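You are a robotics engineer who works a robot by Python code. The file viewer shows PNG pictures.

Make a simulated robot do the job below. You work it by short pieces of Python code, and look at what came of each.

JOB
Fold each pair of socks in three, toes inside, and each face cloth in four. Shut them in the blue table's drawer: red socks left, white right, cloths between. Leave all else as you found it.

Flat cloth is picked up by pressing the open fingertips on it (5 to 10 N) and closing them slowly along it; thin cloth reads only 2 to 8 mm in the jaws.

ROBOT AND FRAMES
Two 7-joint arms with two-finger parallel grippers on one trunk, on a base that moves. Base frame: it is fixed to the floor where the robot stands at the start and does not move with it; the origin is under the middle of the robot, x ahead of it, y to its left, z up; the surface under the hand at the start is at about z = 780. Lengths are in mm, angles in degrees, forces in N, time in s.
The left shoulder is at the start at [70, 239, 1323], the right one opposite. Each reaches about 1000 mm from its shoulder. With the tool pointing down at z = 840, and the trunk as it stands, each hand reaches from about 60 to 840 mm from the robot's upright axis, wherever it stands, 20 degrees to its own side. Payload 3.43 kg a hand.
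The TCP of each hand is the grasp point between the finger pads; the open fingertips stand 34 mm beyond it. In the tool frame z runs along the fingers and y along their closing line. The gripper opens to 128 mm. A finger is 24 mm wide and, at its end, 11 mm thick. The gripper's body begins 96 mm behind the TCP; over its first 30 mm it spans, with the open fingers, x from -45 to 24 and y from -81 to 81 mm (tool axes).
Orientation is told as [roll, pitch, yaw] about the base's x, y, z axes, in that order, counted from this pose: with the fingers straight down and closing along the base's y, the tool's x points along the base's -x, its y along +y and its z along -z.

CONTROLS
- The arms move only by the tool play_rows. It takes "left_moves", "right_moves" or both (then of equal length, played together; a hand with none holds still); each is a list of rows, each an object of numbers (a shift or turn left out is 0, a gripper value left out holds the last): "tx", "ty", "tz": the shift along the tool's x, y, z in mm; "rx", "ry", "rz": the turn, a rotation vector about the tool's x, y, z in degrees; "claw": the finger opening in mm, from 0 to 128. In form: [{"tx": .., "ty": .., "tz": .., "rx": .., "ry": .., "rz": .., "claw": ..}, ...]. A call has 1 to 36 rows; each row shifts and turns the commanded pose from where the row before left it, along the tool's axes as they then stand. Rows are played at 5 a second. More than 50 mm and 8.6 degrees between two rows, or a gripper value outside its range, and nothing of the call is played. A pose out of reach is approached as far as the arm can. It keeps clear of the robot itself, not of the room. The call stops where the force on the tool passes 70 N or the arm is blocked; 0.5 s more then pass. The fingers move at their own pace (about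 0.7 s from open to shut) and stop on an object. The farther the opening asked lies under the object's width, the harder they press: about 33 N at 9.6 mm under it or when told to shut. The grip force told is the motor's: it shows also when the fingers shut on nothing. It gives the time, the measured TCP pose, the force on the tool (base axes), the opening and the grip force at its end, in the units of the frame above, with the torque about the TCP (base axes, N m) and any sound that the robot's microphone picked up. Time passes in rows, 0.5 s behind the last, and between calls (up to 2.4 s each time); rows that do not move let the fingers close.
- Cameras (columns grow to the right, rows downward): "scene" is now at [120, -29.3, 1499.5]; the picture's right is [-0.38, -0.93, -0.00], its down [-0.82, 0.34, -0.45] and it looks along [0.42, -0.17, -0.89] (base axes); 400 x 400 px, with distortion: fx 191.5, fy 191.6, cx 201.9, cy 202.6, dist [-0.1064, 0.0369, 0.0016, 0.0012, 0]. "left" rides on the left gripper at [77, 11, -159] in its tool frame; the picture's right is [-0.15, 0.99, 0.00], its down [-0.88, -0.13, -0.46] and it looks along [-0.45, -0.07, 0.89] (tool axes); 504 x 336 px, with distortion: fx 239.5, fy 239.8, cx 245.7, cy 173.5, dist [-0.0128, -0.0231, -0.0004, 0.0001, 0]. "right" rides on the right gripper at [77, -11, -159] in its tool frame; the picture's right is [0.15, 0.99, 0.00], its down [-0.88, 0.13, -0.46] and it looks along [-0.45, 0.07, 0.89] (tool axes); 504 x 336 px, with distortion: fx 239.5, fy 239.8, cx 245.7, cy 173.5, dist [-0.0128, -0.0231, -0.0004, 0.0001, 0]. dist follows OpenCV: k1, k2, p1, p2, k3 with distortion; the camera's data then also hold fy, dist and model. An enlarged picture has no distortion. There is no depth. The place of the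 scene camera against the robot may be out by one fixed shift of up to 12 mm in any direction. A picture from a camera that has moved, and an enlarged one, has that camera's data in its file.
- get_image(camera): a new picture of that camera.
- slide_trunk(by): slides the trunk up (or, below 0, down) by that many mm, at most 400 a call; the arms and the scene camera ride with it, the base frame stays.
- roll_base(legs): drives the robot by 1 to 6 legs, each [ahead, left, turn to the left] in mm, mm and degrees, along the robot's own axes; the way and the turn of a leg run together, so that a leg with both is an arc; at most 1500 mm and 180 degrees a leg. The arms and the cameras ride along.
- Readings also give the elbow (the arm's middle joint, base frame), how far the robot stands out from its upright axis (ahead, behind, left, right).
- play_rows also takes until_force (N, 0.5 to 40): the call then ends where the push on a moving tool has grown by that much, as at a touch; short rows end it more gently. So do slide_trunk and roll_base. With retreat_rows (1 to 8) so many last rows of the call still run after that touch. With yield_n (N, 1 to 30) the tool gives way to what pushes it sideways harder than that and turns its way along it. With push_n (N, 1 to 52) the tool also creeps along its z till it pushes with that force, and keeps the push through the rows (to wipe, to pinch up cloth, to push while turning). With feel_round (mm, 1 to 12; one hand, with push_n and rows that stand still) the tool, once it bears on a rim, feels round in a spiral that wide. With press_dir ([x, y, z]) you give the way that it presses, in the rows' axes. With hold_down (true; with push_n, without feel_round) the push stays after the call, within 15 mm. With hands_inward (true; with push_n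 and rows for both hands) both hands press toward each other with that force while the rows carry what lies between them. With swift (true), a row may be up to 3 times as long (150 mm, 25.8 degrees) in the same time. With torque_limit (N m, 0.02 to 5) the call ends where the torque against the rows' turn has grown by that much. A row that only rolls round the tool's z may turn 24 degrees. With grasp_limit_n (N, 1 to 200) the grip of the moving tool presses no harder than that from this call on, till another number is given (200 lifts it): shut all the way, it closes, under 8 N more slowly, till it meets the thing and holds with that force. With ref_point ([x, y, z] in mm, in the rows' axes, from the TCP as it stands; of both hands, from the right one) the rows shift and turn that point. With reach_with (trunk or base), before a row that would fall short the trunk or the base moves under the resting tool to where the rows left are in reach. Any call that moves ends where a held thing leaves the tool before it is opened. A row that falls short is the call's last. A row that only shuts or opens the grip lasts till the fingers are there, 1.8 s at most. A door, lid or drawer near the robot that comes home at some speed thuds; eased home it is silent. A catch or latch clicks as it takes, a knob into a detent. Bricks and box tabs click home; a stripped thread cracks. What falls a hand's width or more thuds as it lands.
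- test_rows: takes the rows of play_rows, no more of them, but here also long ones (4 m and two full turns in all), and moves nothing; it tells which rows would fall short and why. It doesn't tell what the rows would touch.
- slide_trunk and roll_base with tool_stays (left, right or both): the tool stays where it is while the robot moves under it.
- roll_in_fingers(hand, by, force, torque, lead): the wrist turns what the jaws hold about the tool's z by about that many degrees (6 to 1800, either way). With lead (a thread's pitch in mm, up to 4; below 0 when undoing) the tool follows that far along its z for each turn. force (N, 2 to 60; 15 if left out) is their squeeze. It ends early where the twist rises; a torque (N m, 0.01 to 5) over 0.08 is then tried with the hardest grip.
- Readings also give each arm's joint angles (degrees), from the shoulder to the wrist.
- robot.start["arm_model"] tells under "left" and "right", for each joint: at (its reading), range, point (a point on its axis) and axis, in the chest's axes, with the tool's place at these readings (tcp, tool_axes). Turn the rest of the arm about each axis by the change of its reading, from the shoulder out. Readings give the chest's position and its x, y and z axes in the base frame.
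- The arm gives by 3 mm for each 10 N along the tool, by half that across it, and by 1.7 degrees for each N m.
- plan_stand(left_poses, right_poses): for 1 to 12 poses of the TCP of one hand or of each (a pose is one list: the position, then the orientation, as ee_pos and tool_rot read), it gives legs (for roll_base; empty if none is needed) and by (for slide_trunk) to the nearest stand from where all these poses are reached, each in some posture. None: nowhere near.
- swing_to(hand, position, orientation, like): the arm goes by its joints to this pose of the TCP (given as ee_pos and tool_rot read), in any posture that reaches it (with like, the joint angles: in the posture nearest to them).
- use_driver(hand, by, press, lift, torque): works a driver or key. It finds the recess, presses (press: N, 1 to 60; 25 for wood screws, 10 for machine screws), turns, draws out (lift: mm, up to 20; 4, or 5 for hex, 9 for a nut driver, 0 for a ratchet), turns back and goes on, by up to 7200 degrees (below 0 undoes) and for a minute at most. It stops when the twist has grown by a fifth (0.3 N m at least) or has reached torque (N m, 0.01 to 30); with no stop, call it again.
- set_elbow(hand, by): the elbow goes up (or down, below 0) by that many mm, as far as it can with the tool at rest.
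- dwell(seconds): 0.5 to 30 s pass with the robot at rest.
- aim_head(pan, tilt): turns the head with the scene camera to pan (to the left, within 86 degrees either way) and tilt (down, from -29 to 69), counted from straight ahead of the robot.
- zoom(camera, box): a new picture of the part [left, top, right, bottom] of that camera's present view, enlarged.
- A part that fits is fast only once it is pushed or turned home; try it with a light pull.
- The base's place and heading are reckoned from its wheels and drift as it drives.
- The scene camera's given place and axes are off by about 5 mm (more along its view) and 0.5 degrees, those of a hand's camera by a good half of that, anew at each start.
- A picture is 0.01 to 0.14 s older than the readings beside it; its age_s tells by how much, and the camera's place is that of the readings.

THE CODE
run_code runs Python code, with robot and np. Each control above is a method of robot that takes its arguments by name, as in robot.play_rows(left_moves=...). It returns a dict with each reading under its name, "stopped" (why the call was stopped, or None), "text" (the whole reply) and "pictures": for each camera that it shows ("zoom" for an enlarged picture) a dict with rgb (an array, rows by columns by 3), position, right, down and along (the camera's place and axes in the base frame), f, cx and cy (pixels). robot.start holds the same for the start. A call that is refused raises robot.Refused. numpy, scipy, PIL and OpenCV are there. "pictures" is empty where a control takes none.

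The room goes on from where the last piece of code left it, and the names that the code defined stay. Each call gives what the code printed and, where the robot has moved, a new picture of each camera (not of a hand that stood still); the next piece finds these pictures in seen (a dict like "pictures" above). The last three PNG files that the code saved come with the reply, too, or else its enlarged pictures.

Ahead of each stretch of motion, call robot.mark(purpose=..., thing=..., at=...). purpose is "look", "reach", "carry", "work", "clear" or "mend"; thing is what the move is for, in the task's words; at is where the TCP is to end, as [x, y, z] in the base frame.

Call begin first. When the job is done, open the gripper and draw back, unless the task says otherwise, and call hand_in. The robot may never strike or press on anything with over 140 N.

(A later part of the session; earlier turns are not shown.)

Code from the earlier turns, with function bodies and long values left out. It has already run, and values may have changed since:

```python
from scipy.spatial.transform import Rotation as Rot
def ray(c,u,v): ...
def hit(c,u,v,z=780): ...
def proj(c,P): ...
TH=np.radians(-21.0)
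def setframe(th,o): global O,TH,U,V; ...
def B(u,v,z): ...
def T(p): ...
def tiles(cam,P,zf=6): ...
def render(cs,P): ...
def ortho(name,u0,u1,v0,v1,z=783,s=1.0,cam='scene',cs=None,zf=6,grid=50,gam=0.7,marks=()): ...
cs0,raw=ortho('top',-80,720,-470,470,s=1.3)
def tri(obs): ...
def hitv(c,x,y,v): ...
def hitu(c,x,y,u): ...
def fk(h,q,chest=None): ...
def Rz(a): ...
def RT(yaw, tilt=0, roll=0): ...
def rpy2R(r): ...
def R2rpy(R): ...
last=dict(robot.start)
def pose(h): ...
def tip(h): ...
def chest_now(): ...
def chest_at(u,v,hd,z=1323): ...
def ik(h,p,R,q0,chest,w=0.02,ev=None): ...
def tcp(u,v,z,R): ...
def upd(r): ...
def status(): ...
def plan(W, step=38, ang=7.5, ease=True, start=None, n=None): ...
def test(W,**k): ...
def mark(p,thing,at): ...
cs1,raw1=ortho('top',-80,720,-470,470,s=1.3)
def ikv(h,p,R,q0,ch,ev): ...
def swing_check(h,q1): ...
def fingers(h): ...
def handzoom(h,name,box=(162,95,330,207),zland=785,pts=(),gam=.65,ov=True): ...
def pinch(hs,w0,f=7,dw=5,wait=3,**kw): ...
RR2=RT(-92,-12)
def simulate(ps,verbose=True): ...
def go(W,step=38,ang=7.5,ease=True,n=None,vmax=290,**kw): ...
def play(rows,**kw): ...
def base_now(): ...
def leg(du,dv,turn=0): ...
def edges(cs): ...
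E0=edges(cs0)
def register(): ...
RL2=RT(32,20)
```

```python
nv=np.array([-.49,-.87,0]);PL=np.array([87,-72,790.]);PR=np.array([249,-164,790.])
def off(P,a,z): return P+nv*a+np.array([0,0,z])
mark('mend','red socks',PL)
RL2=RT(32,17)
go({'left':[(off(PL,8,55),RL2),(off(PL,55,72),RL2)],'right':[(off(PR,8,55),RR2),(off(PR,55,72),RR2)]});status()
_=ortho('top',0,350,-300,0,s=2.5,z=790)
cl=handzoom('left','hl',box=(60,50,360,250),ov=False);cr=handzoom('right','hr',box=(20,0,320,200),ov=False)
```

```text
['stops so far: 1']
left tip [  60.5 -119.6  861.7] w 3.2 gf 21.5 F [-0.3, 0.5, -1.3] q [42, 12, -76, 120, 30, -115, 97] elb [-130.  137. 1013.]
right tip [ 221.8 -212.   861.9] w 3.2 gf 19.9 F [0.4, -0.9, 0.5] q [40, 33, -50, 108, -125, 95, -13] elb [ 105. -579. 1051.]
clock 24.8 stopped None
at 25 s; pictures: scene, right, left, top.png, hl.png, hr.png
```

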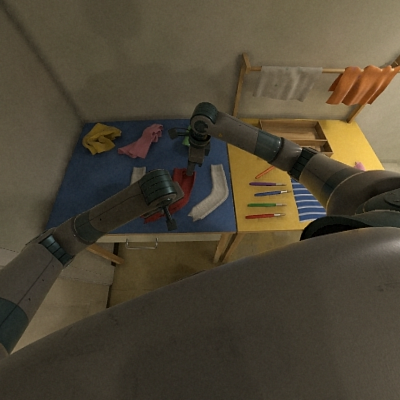

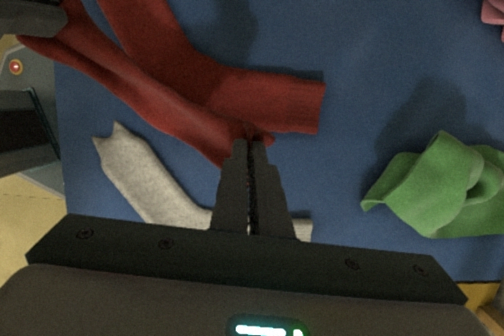

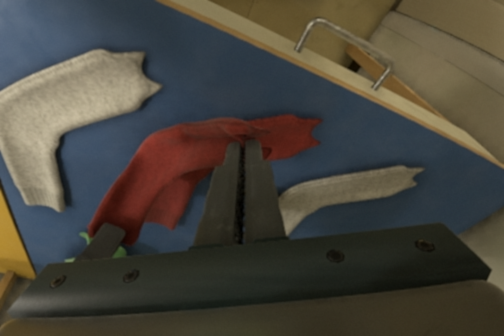

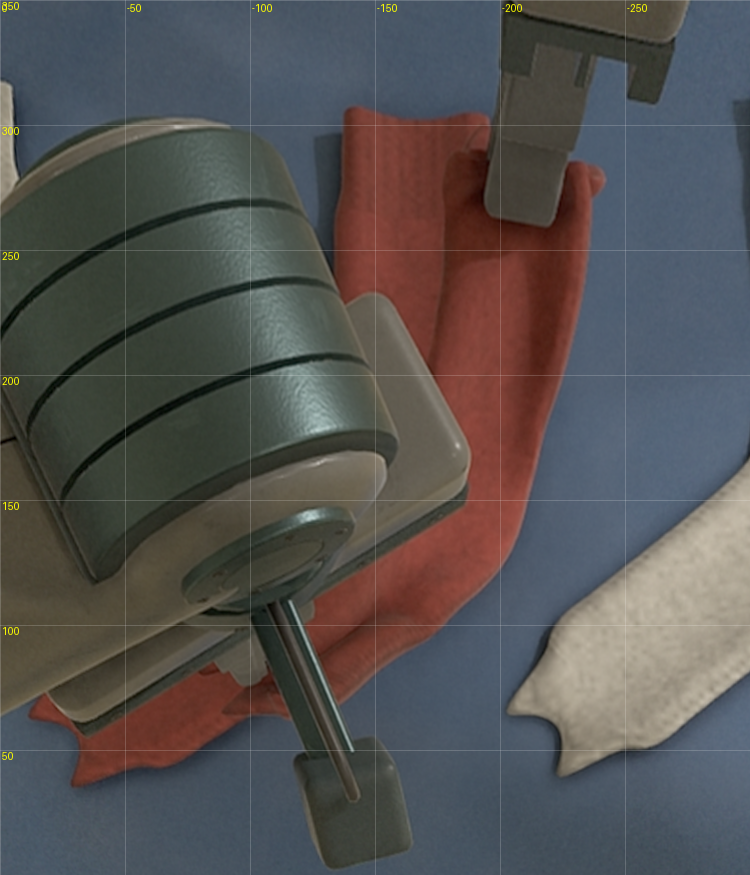

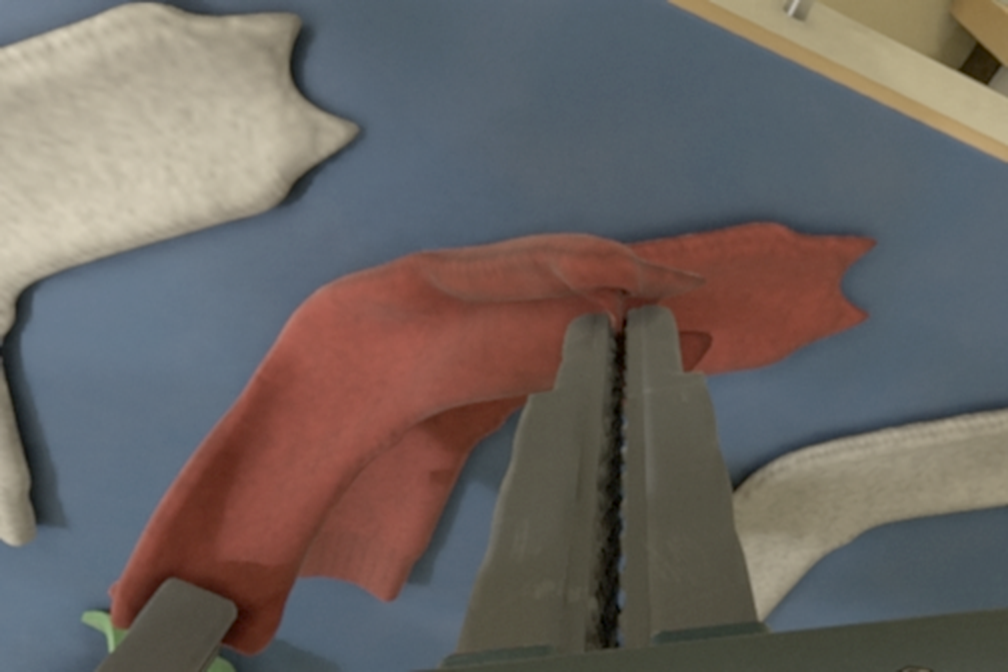

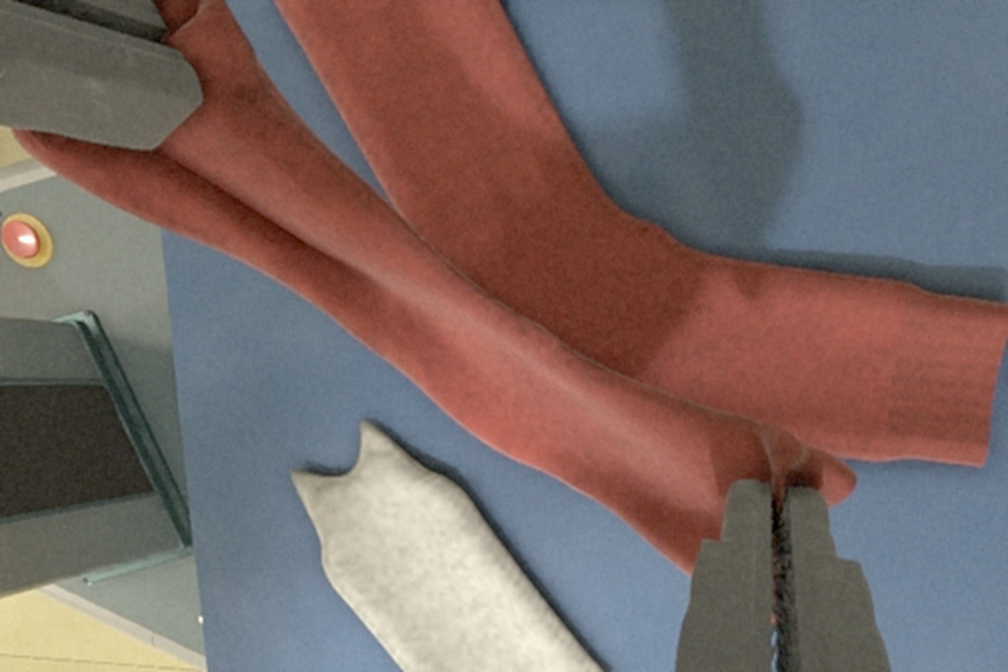

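```python
mark('carry','red socks',PL)
arc=[(36,61),(15,41),(3,18),(0,3)]
go({'left':[(off(PL,a,z),RL2) for a,z in arc],'right':[(off(PR,a,z),RR2) for a,z in arc]},step=16);status()
_=ortho('top',0,350,-280,20,s=2.5,z=788)
cl=handzoom('left','hl',box=(30,50,360,270),ov=False);cr=handzoom('right','hr',box=(0,0,330,220),ov=False)
```

```text
['stops so far: 1']
left tip [ 86.9 -71.7 793.4] w 3.2 gf 21.5 F [-0.2, 0.8, 0.6] q [45, 19, -83, 112, 30, -99, 96] elb [-139.  185. 1034.]
right tip [ 249.3 -164.1  793.1] w 3.2 gf 20.5 F [0.9, -0.9, 1.1] q [40, 26, -53, 93, -130, 87, -18] elb [ 101. -528. 1032.]
clock 26.8 stopped None
at 27 s; pictures: scene, right, left, top.png, hl.png, hr.png
```

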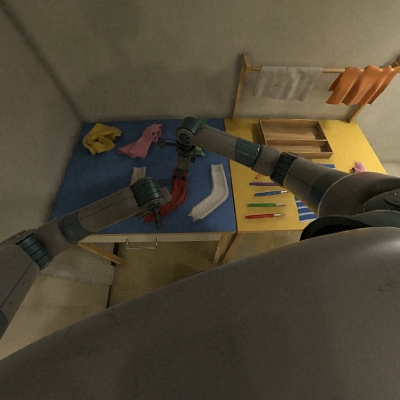

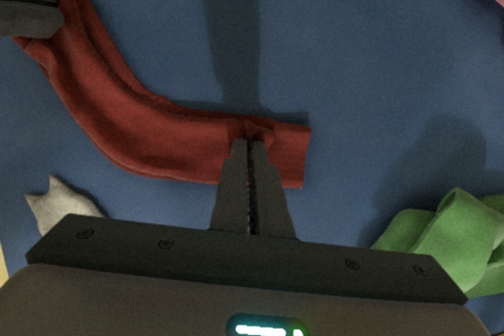

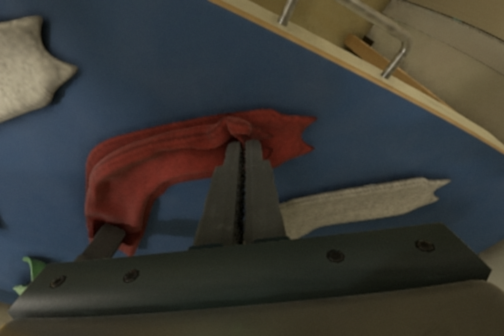

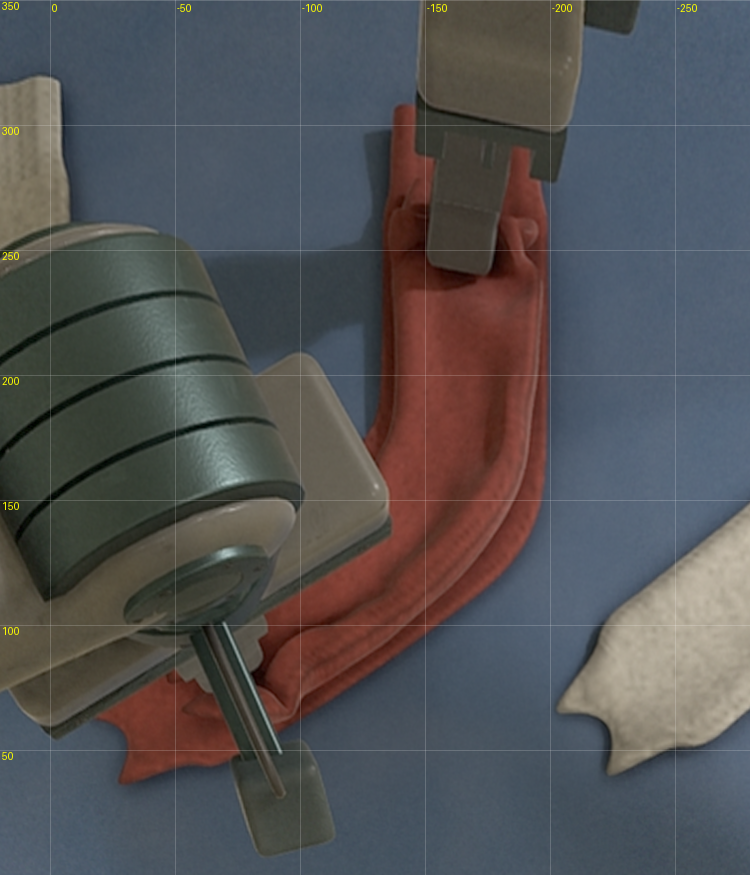

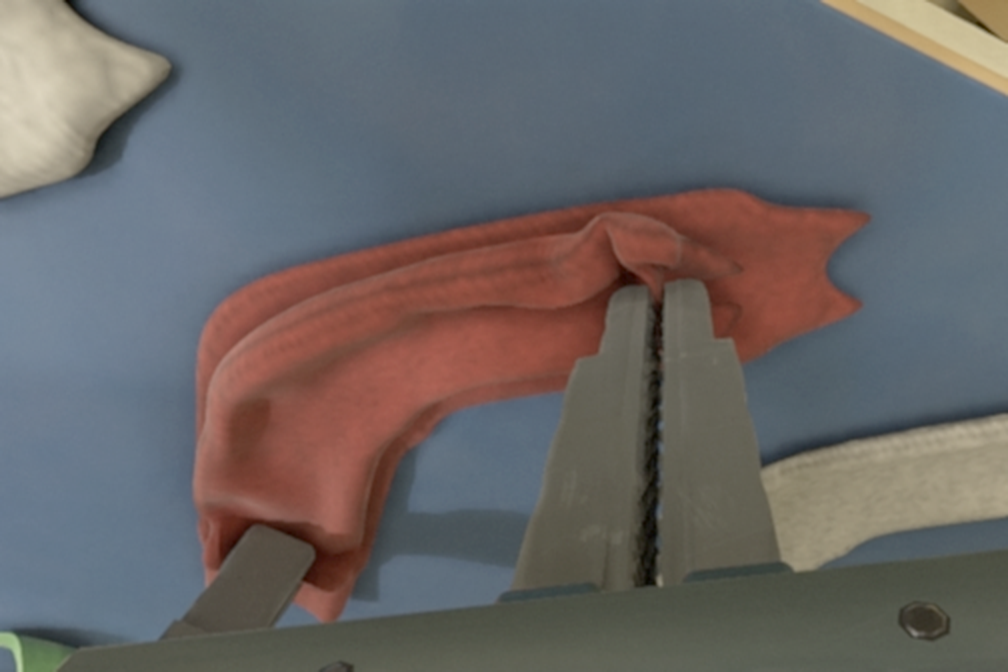

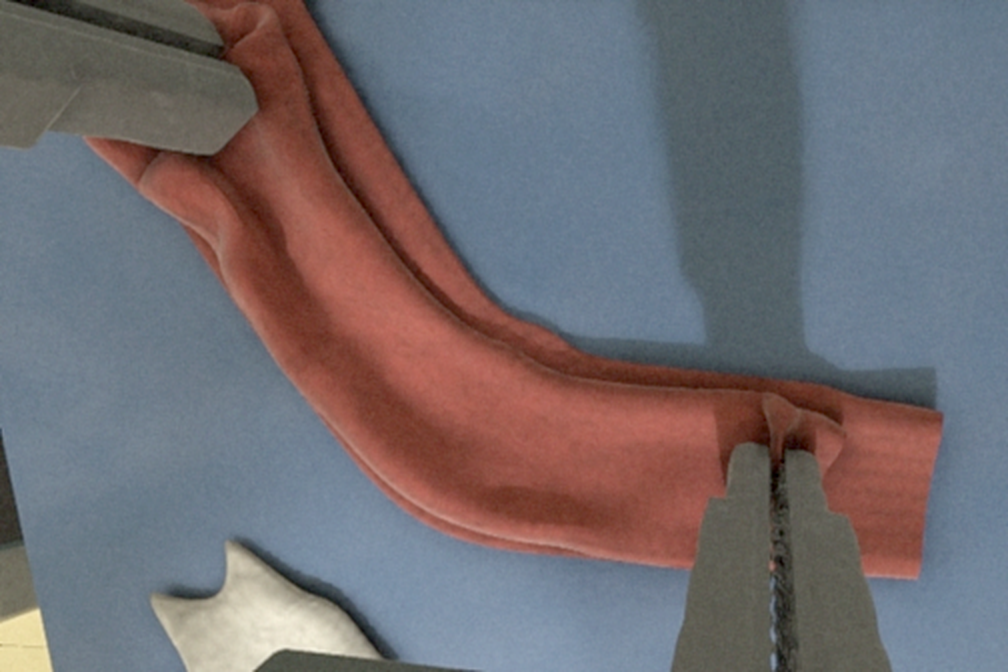

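```python
mark('clear','red socks',(75,-55,850))
dl=np.array([-.53,.85,0]);dr=np.array([1.,0,0])
go({'left':[(PL+dl*18+[0,0,2],RL2,42)],'right':[(PR+dr*18+[0,0,2],RR2,42)]},n=4,ease=False)
go({'left':[(PL+dl*20+[0,0,45],RL2)],'right':[(PR+dr*20+[0,0,45],RR2)]});status()
_=ortho('top',0,350,-280,20,s=2.5,z=788)
cl=handzoom('left','hl',box=(30,50,360,270),ov=False);cr=handzoom('right','hr',box=(0,0,330,220),ov=False)
```

```text
['stops so far: 1']
['stops so far: 1']
left tip [ 76.5 -54.8 835.8] w 42.2 gf 0.1 F [0.3, 0.1, -0.5] q [48, 21, -81, 118, 34, -104, 97] elb [-138.  204. 1051.]
right tip [ 269.6 -165.2  835. ] w 42.2 gf 0.0 F [0.5, -0.9, -0.5] q [43, 26, -51, 93, -127, 91, -19] elb [ 118. -524. 1050.]
clock 29.9 stopped None
at 30 s; pictures: scene, right, left, top.png, hl.png, hr.png
```

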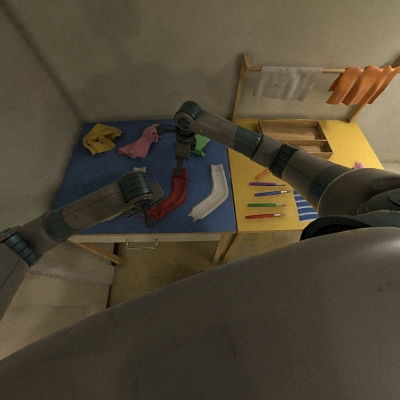

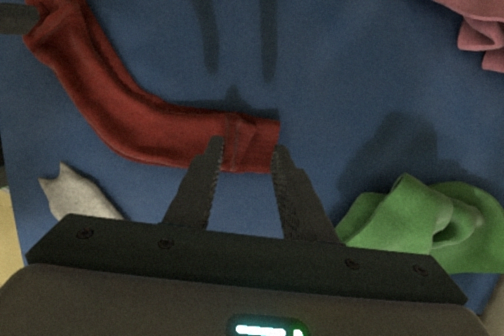

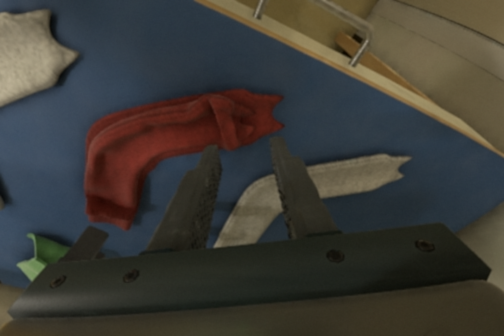

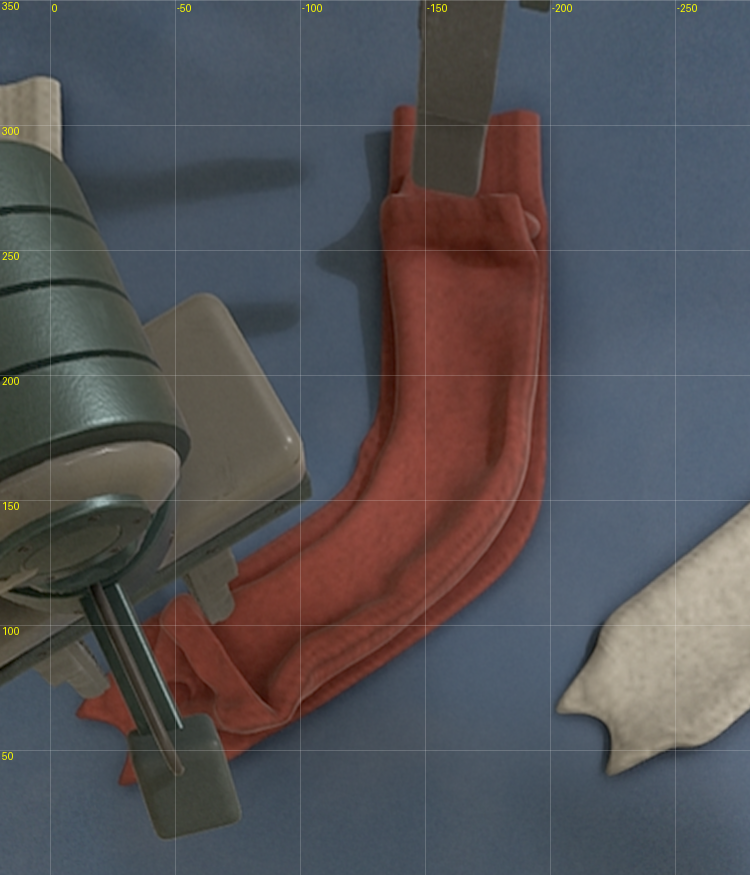

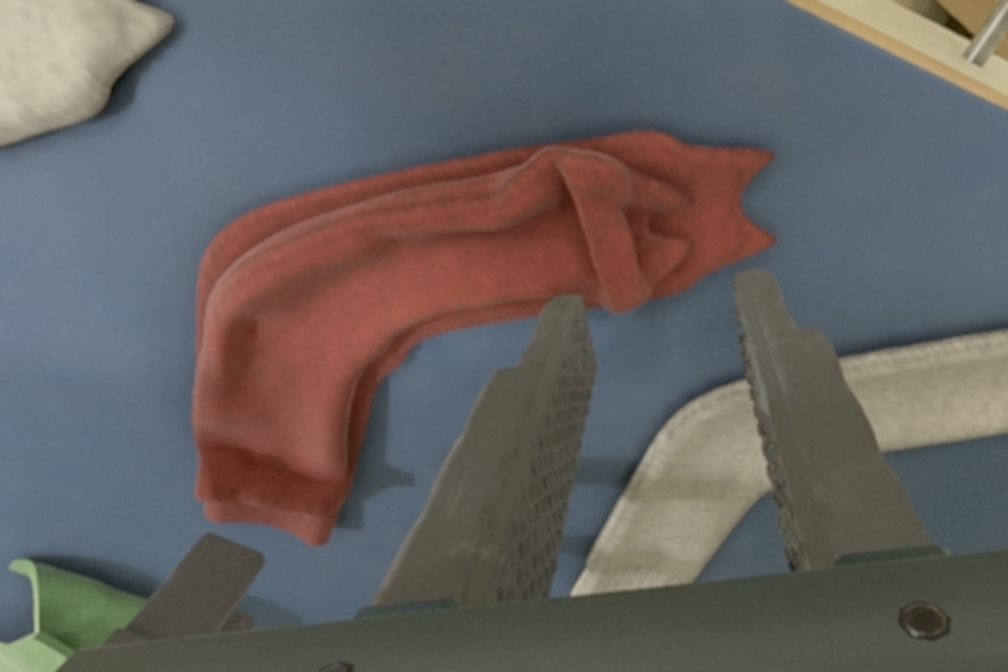

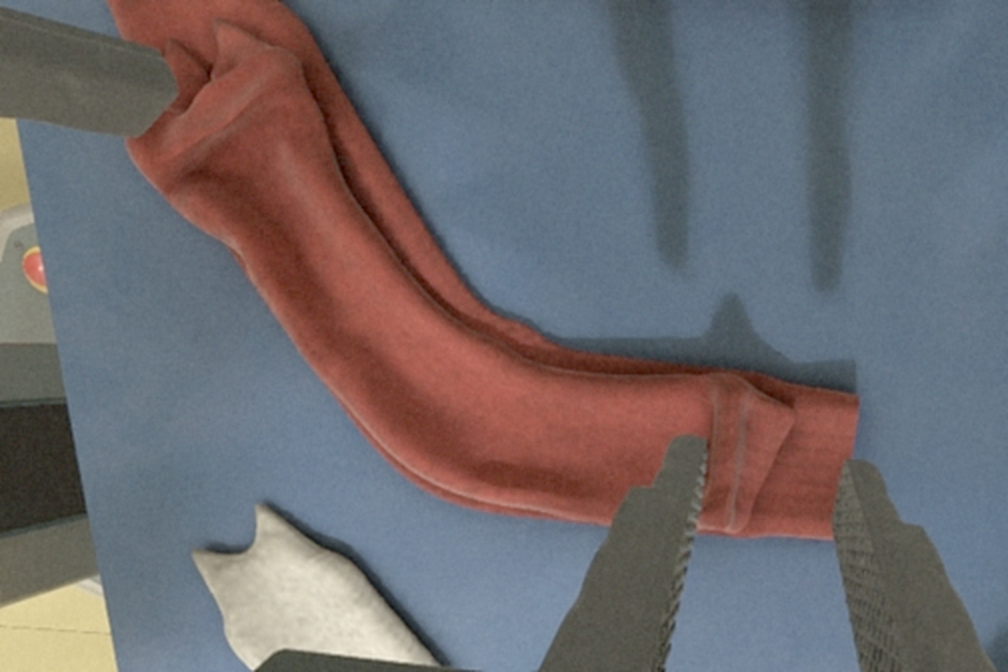

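```python
def H(c,x,y,z=788): return T(hit(c,(x-.5)/2,(y-.5)/2,z)).round(1)
for n,p in dict(in1=(705,375,788),in2=(700,520,788),top1=(735,380,805),top2=(735,525,805),end1=(795,410,788),end2=(750,520,788),low1=(857,398,784),low2=(832,538,784)).items(): print('R',n,H(cr,*p))
for n,p in dict(in1=(560,170,790),in2=(590,290,788),top1=(590,170,805),top2=(628,305,805),sp1=(692,203,788),sp2=(692,243,788),low1=(773,152,784),low2=(776,240,784)).items(): print('L',n,H(cl,*p))
a=handzoom('left','hl',box=(190,80,300,153),ov=False);b=handzoom('right','hr',box=(190,100,300,173),ov=False)
```

```text
R in1 [ 244.9 -138.   788. ]
R in2 [ 247.3 -194.8  788. ]
R top1 [ 256.6 -138.1  805. ]
R top2 [ 261.4 -191.1  805. ]
R end1 [ 280.5 -147.6  788. ]
R end2 [ 267.4 -192.9  788. ]
R low1 [ 304.5 -140.8  784. ]
R low2 [ 302.1 -198.3  784. ]
L in1 [ 67.9 -92.  790. ]
L in2 [111.1 -66.4 788. ]
L top1 [ 56.7 -85.3 805. ]
L top2 [100.1 -55.6 805. ]
L sp1 [ 63.4 -46.6 788. ]
L sp2 [ 77.9 -39.7 788. ]
L low1 [ 38.  -28.6 784. ]
L low2 [ 67.3 -10.3 784. ]
at 30 s; pictures: hl.png, hr.png
```

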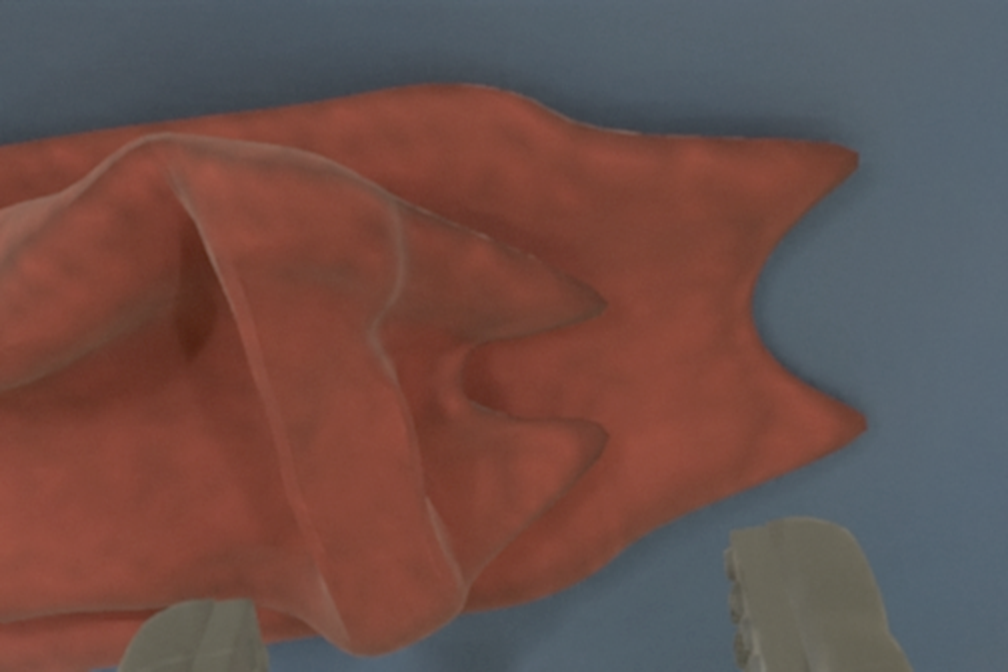

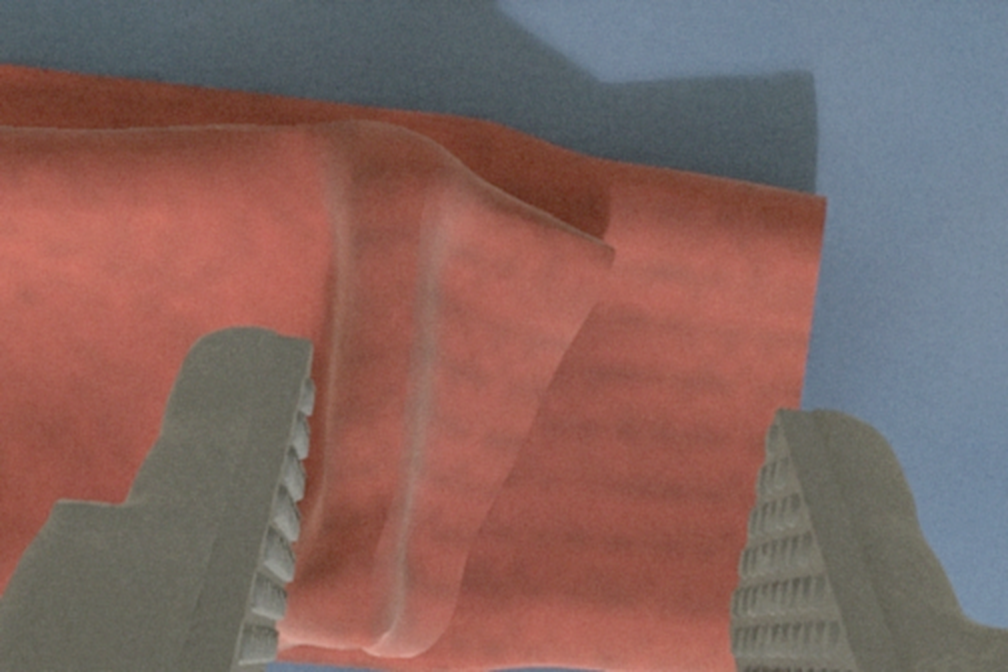

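```python
mark('mend','red socks',(85,-72,788))
RL3=RT(32,5);RR3=RT(-88,-3)
go({'left':[((85,-72,818),RL3,18),((85,-72,794),RL3)],'right':[((253,-163,818),RR3,18),((253,-163,794),RR3)]},step=20)
play({'left':[{},{}],'right':[{},{}]},push_n=4);status()
def spread(sg,w0,w1,n=6,f=4):
    # sg: hand -> sign of tool y toward the free end
    return play({h:[dict(ty=s*(w1-w0)/2/n,claw=w0+(w1-w0)*(i+1)/n) for i in range(n)] for h,s in sg.items()},push_n=f)
spread({'left':1,'right':1},18,50);status()
go({h:[(tip(h)+[0,0,45],)] for h in ('left','right')})
cl=handzoom('left','hl',box=(30,50,360,270),ov=False);cr=handzoom('right','hr',box=(0,0,330,220),ov=False)
```

```text
['stops so far: 1']
['stops so far: 1']
left tip [ 84.5 -72.  791.5] w 18.2 gf 0.1 F [0.2, 0.9, 0.1] q [46, 19, -77, 106, 44, -97, 90] elb [-135.  190. 1043.]
right tip [ 253.3 -162.4  791.6] w 18.4 gf 0.0 F [-0.5, -0.4, 0.4] q [45, 22, -58, 87, -131, 94, -21] elb [ 120. -488. 1048.]
clock 32.2 stopped None
['stops so far: 1']
left tip [ 77.7 -58.5 784.8] w 50.4 gf 0.3 F [-0.2, -1.2, 4.7] q [46, 22, -77, 107, 44, -95, 89] elb [-147.  202. 1042.]
right tip [ 268.9 -162.5  785.9] w 50.0 gf 0.1 F [-1.0, -0.4, 1.4] q [46, 21, -58, 83, -130, 92, -23] elb [ 123. -482. 1052.]
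clock 33.9 stopped None
['stops so far: 1']
at 35 s; pictures: scene, right, left, hl.png, hr.png
```

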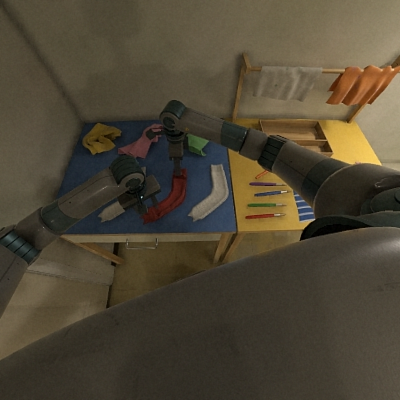

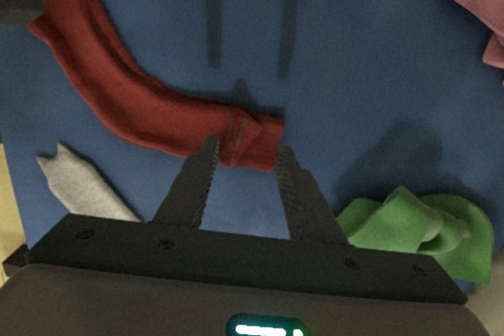

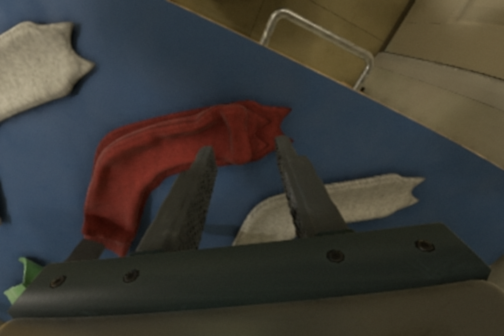

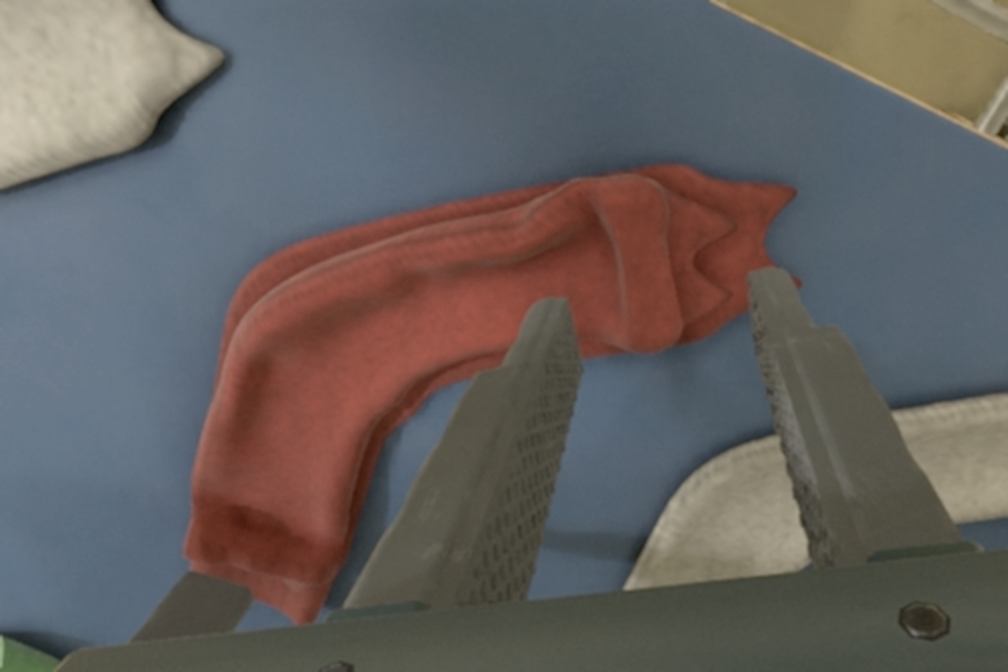

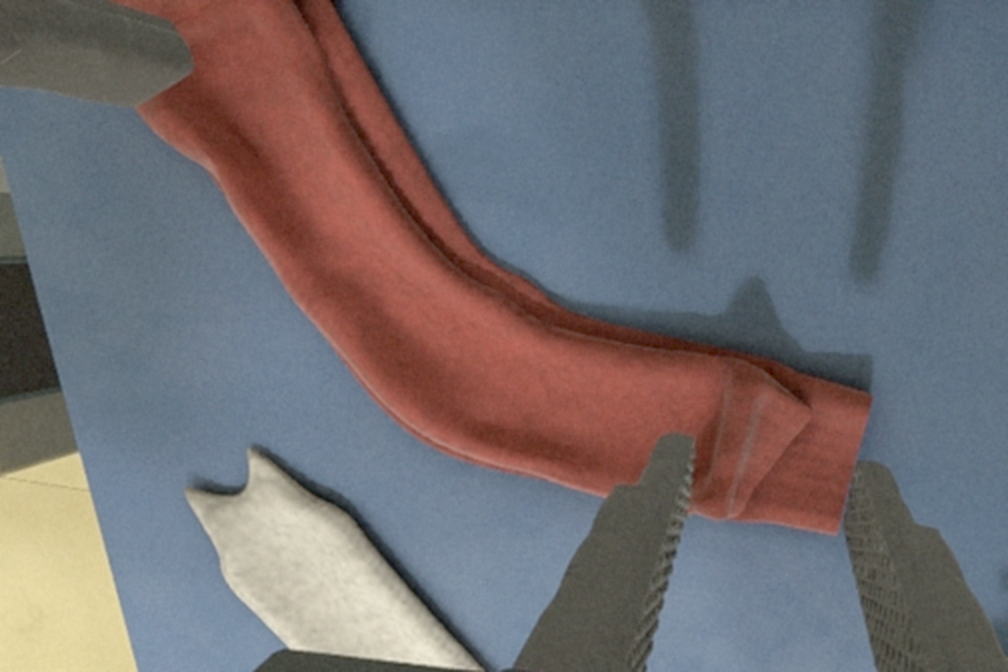

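```python
a=H(cl,620,275,788);b=H(cl,680,275,790);print(a,b,H(cl,697,260,788))
c1=H(cr,705,450,788);c2=H(cr,750,455,790);print(c1,c2,H(cr,775,455,788))
pl=(a+b)/2+dl*-1;pr=(c1+c2)/2
mark('mend','red socks',pl)
go({'left':[((pl[0],pl[1],815),RL3,19),((pl[0],pl[1],786),RL3)],'right':[((pr[0],pr[1]+3,815),RR3,18),((pr[0],pr[1]+3,786),RR3)]},step=20)
play({'left':[{},{},{}],'right':[{},{},{}]},push_n=5);status()
cl=handzoom('left','hl',ov=False);cr=handzoom('right','hr',ov=False)
```

```text
[ 87.4 -68.3 788. ] [ 78.2 -49.3 790. ] [ 71.5 -45.7 788. ]
[ 247.  -171.9  788. ] [ 264.3 -170.   790. ] [ 273.9 -168.8  788. ]
['stops so far: 1']
['stops so far: 1']
left tip [ 83.7 -59.9 785.6] w 19.4 gf 0.0 F [-0.3, 0.8, 2.2] q [46, 20, -77, 106, 44, -96, 88] elb [-143.  196. 1041.]
right tip [ 255.2 -167.6  785.4] w 18.0 gf 0.0 F [0.0, -0.7, 3.3] q [45, 23, -59, 87, -131, 92, -20] elb [ 120. -495. 1048.]
clock 37.4 stopped None
at 37 s; pictures: scene, right, left, hl.png, hr.png
```

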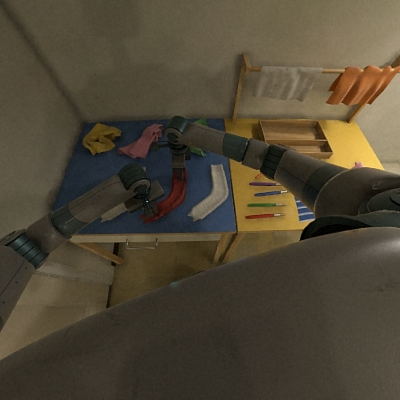

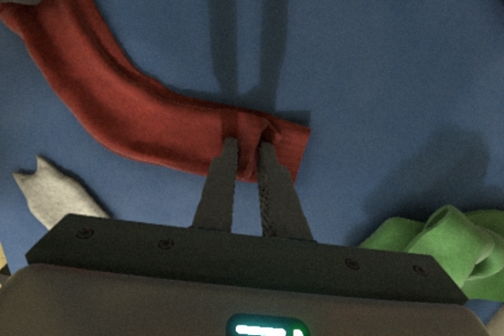

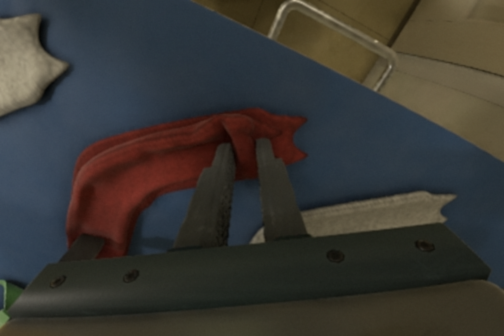

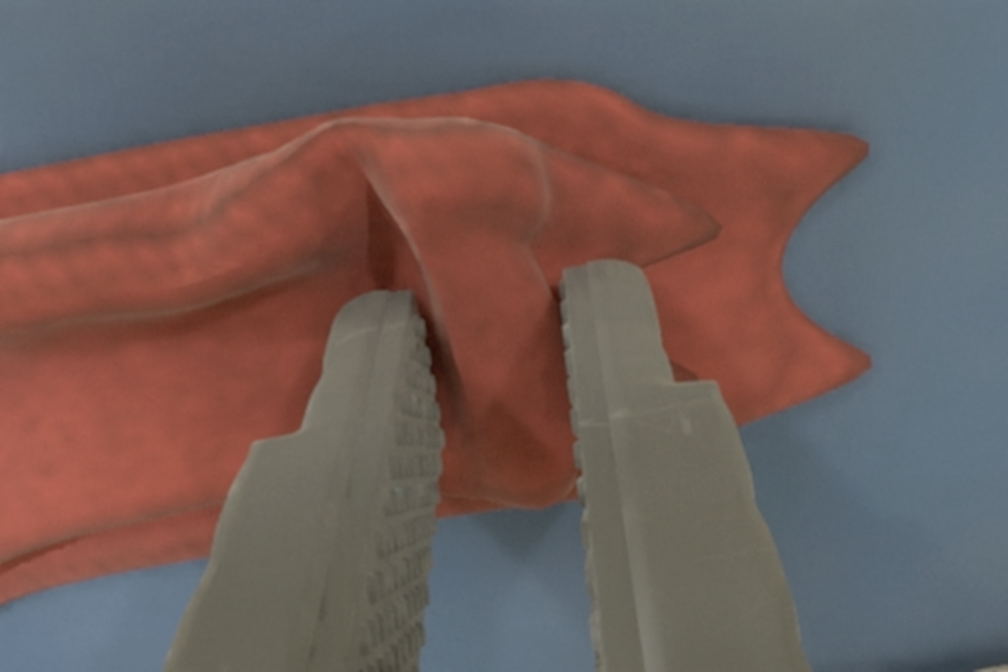

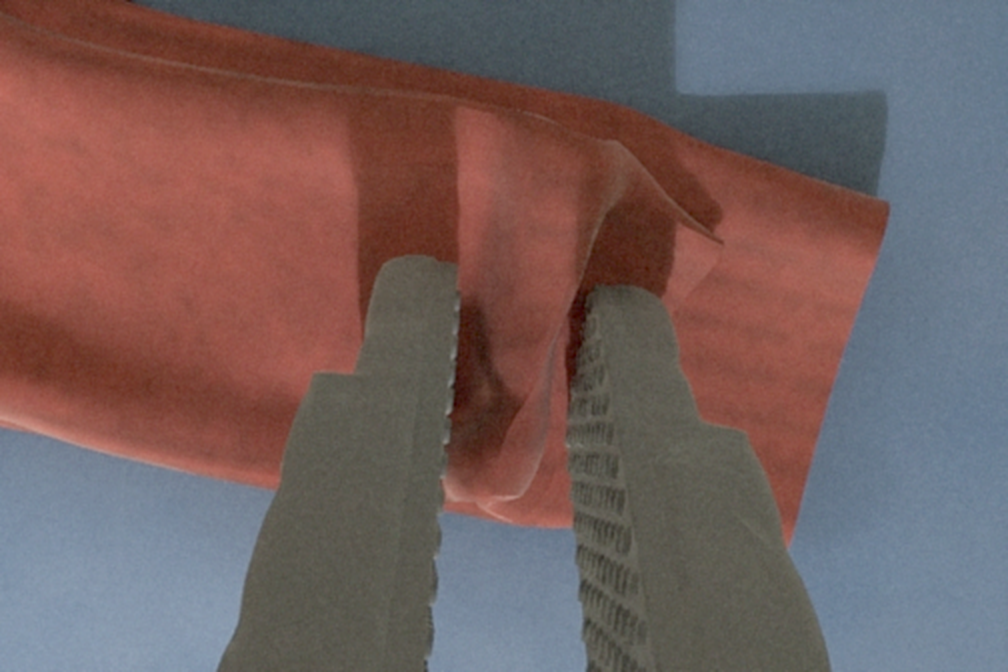

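```python
play({'left':[dict(ty=2,claw=19+4*(i+1)) for i in range(6)],'right':[dict(ty=2.5,claw=18+5*(i+1)) for i in range(6)]},push_n=5);status()
go({h:[(tip(h)+[0,0,40],)] for h in ('left','right')})
cl=handzoom('left','hl',box=(30,50,360,270),ov=False);cr=handzoom('right','hr',box=(0,0,330,220),ov=False)
```

```text
['stops so far: 1']
left tip [ 78.2 -50.6 784.8] w 42.8 gf 0.2 F [-0.4, -1.9, 4.3] q [45, 22, -76, 107, 44, -96, 88] elb [-151.  205. 1041.]
right tip [ 269.2 -166.5  784.6] w 48.0 gf 0.5 F [-1.9, 0.8, 6.0] q [46, 22, -59, 84, -130, 91, -23] elb [ 124. -490. 1053.]
clock 39.2 stopped None
['stops so far: 1']
at 40 s; pictures: scene, right, left, hl.png, hr.png
```

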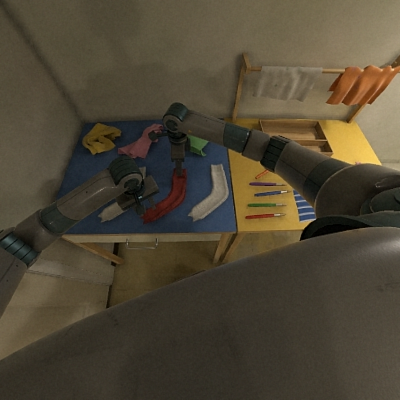

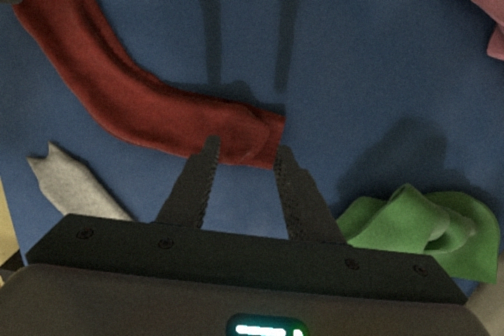

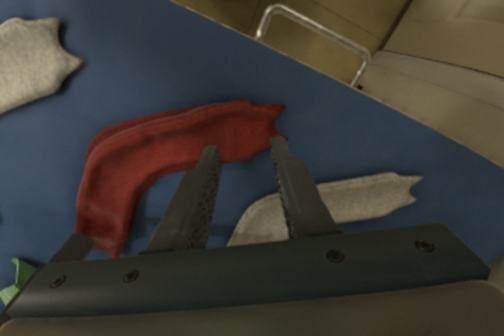

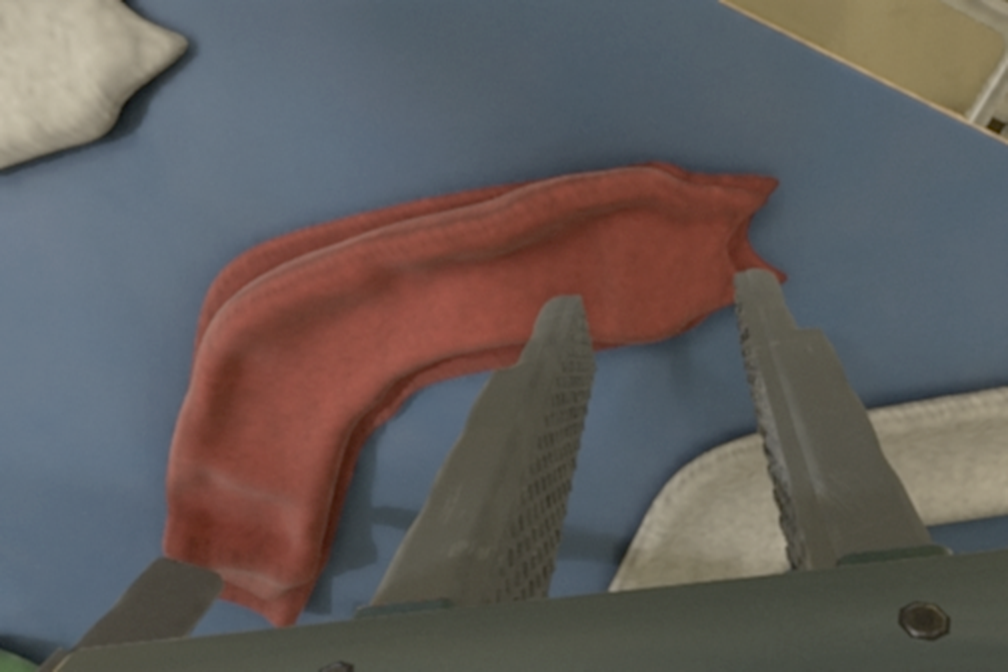

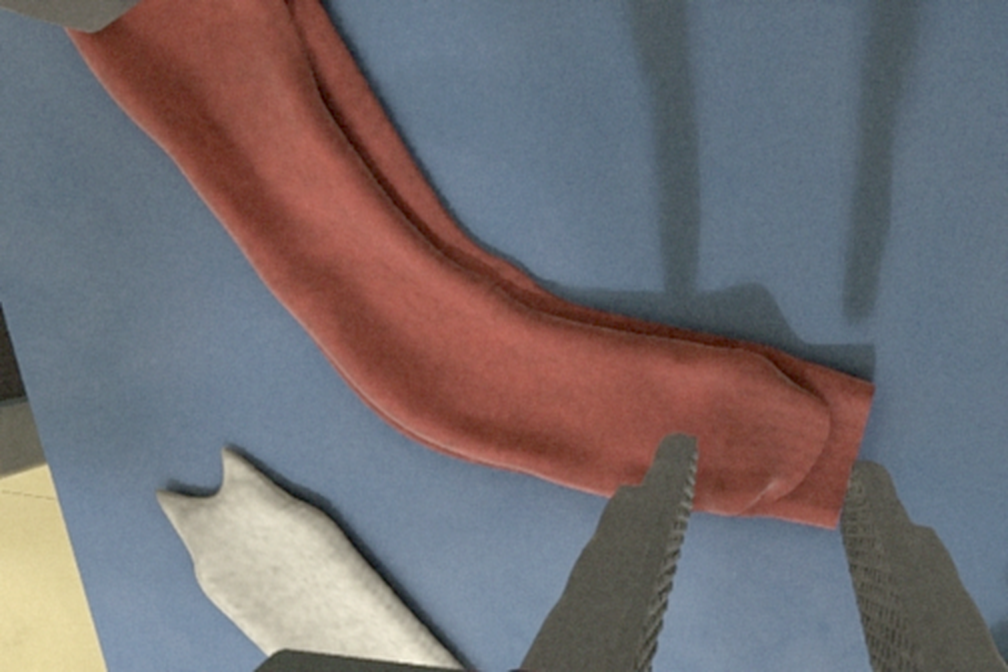

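```python
for n,p in dict(lowsp1=(778,180,783),lowsp2=(787,278,783),lownotch=(748,232,783),topnotch=(728,245,786),topsp1=(760,197,786)).items(): print('L',n,H(cl,*p))
for n,p in dict(low1=(874,387,783),low2=(838,526,783),top=(828,430,790),top2=(775,500,790)).items(): print('R',n,H(cr,*p))
_=ortho('topL',0,330,-250,30,s=2.8,z=785,cam='left',zf=3,grid=25)
a=robot.zoom(camera='right',box=[210,100,310,167])
```

```text
L lowsp1 [ 36.6 -25.3 783. ]
L lowsp2 [ 66.2  -5.5 783. ]
L lownotch [ 56.5 -26.1 783. ]
L topnotch [ 62.4 -31.1 786. ]
L topsp1 [ 43.3 -28.8 786. ]
R low1 [ 306.4 -140.6  783. ]
R low2 [ 305.8 -197.1  783. ]
R top [ 292.2 -157.6  790. ]
R top2 [ 278.2 -187.9  790. ]
at 40 s; pictures: topL.png
```

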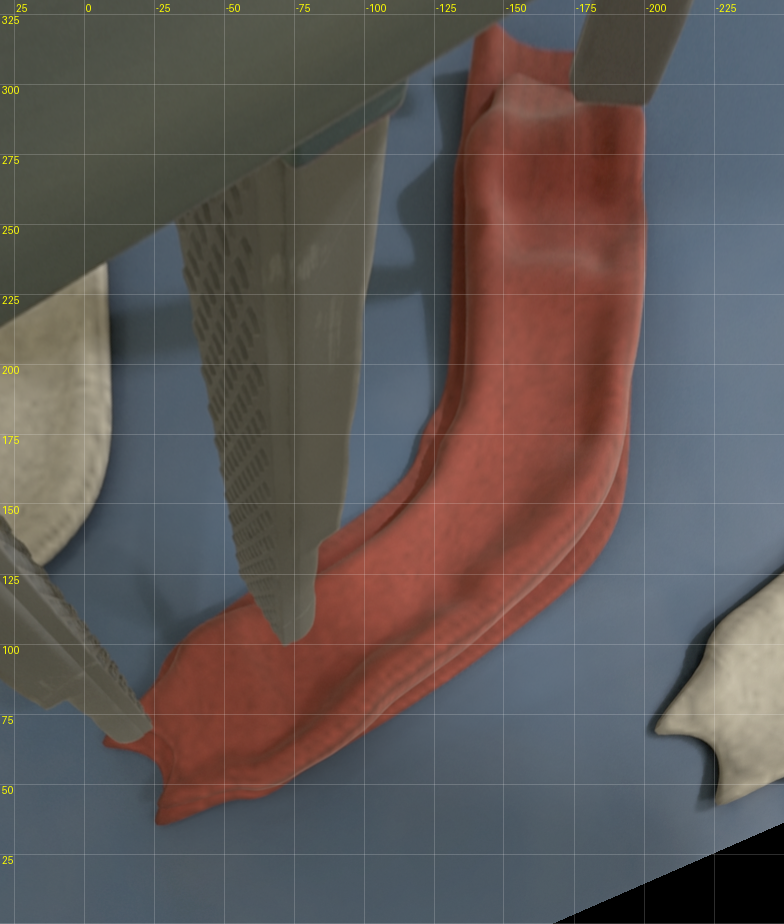

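```python
mark('reach','red socks',(62,-31,783))
RL4=RT(33,0,-6.5)
go({'left':[((62,-31,808),RL4,38),((61.7,-31.4,782.5),RL4)],'right':[((270,-270,850),RT(-86,0),40),((280,-332,850),RT(-85,0))]},step=32)
play({'left':[{},{},{}]},push_n=7);status()
cl=handzoom('left','hl0',ov=False)
def edge_close(hs,w0,sg,droll=4,f=7,dw=5):
    # inner finger stays, outer finger (on side sg of tool y) sweeps in; the roll keeps it on the table
    n=int(np.ceil((w0-3)/dw));ws=list(np.linspace(w0,3,n+1)[1:]);rows={}
    for h in hs:
        s=sg[h];r=[]
        for i in range(n+1):
            x={}
            if i<n: x['ty']=-s*(w0-5)/2/n;x['rx']=s*droll/n
            if i>0: x['claw']=float(ws[i-1]) if i<n else 0.
            if i<n: x['ty']+=s*34*np.radians(droll/n)
            r.append(x)
        rows[h]=r+[{}]
    return play(rows,push_n=f)
# check the sign of rx against RT's roll
print(np.degrees(Rot.from_matrix(RT(33,0,-6.5).T@RT(33,0,-10)).as_rotvec()))
```

```text
['stops so far: 1']
['stops so far: 1']
left tip [ 61.5 -32.  783.7] w 39.6 gf 0.1 F [-0.2, 1.1, 7.1] q [42, 28, -71, 110, 49, -90, 84] elb [-190.  237. 1038.]
right tip [ 279.6 -332.6  850.5] w 40.0 gf 0.0 F [0.0, 0.4, 0.1] q [45, 42, -54, 101, -121, 97, -28] elb [ 120. -633. 1099.]
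clock 42.9 stopped None
[ 3.5 -0.   0. ]
at 43 s; pictures: scene, right, left, hl0.png
```

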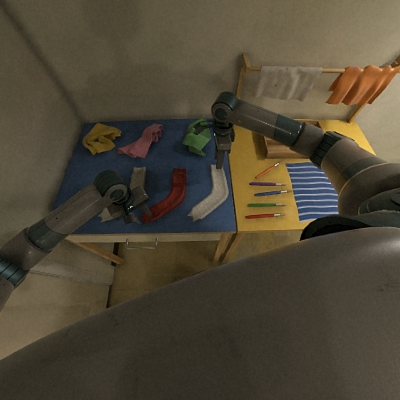

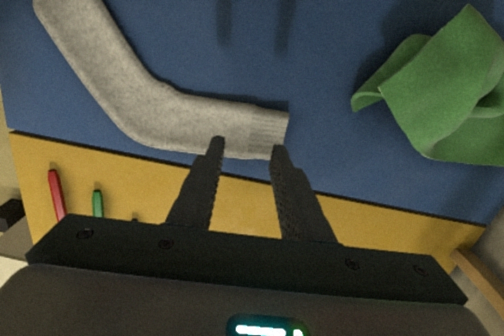

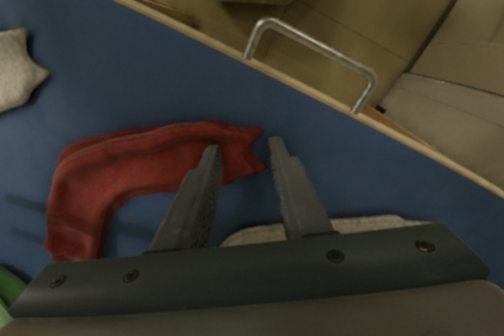

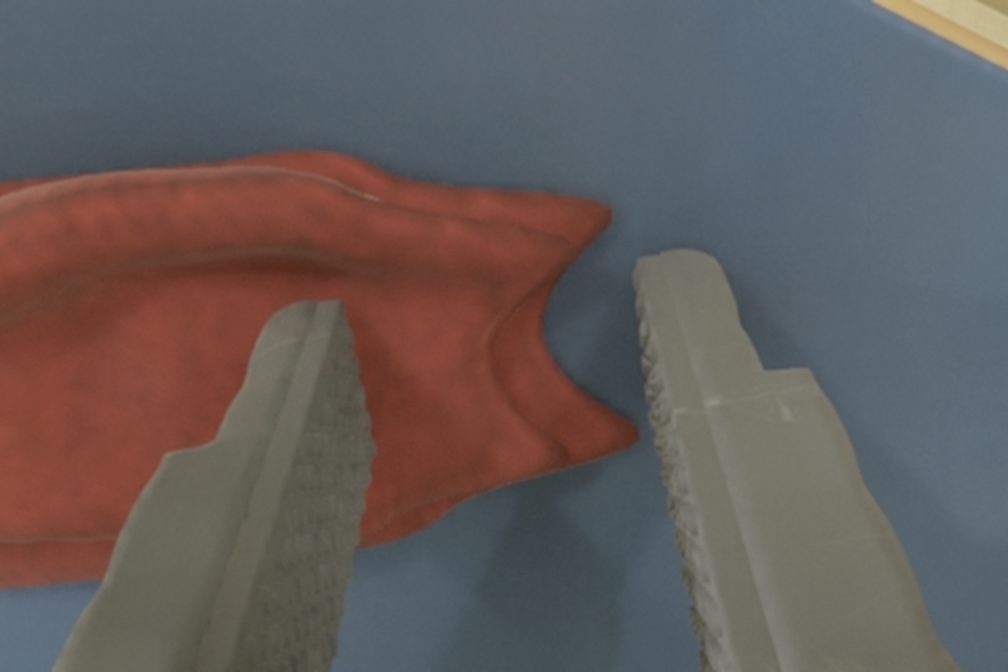

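```python
edge_close(['left'],38,{'left':1},droll=2);status()
cl=handzoom('left','hl0',ov=False)
```

```text
['stops so far: 1']
left tip [ 71.5 -45.6 783.7] w 2.8 gf 15.6 F [-0.3, 2.3, 7.2] q [42, 27, -70, 109, 49, -88, 84] elb [-188.  229. 1034.]
right tip [ 279.8 -332.4  850.6] w 40.0 gf 0.0 F [0.1, 0.3, -0.2] q [45, 42, -54, 101, -121, 97, -28] elb [ 120. -633. 1099.]
clock 50.0 stopped None
at 50 s; pictures: scene, left, hl0.png
```

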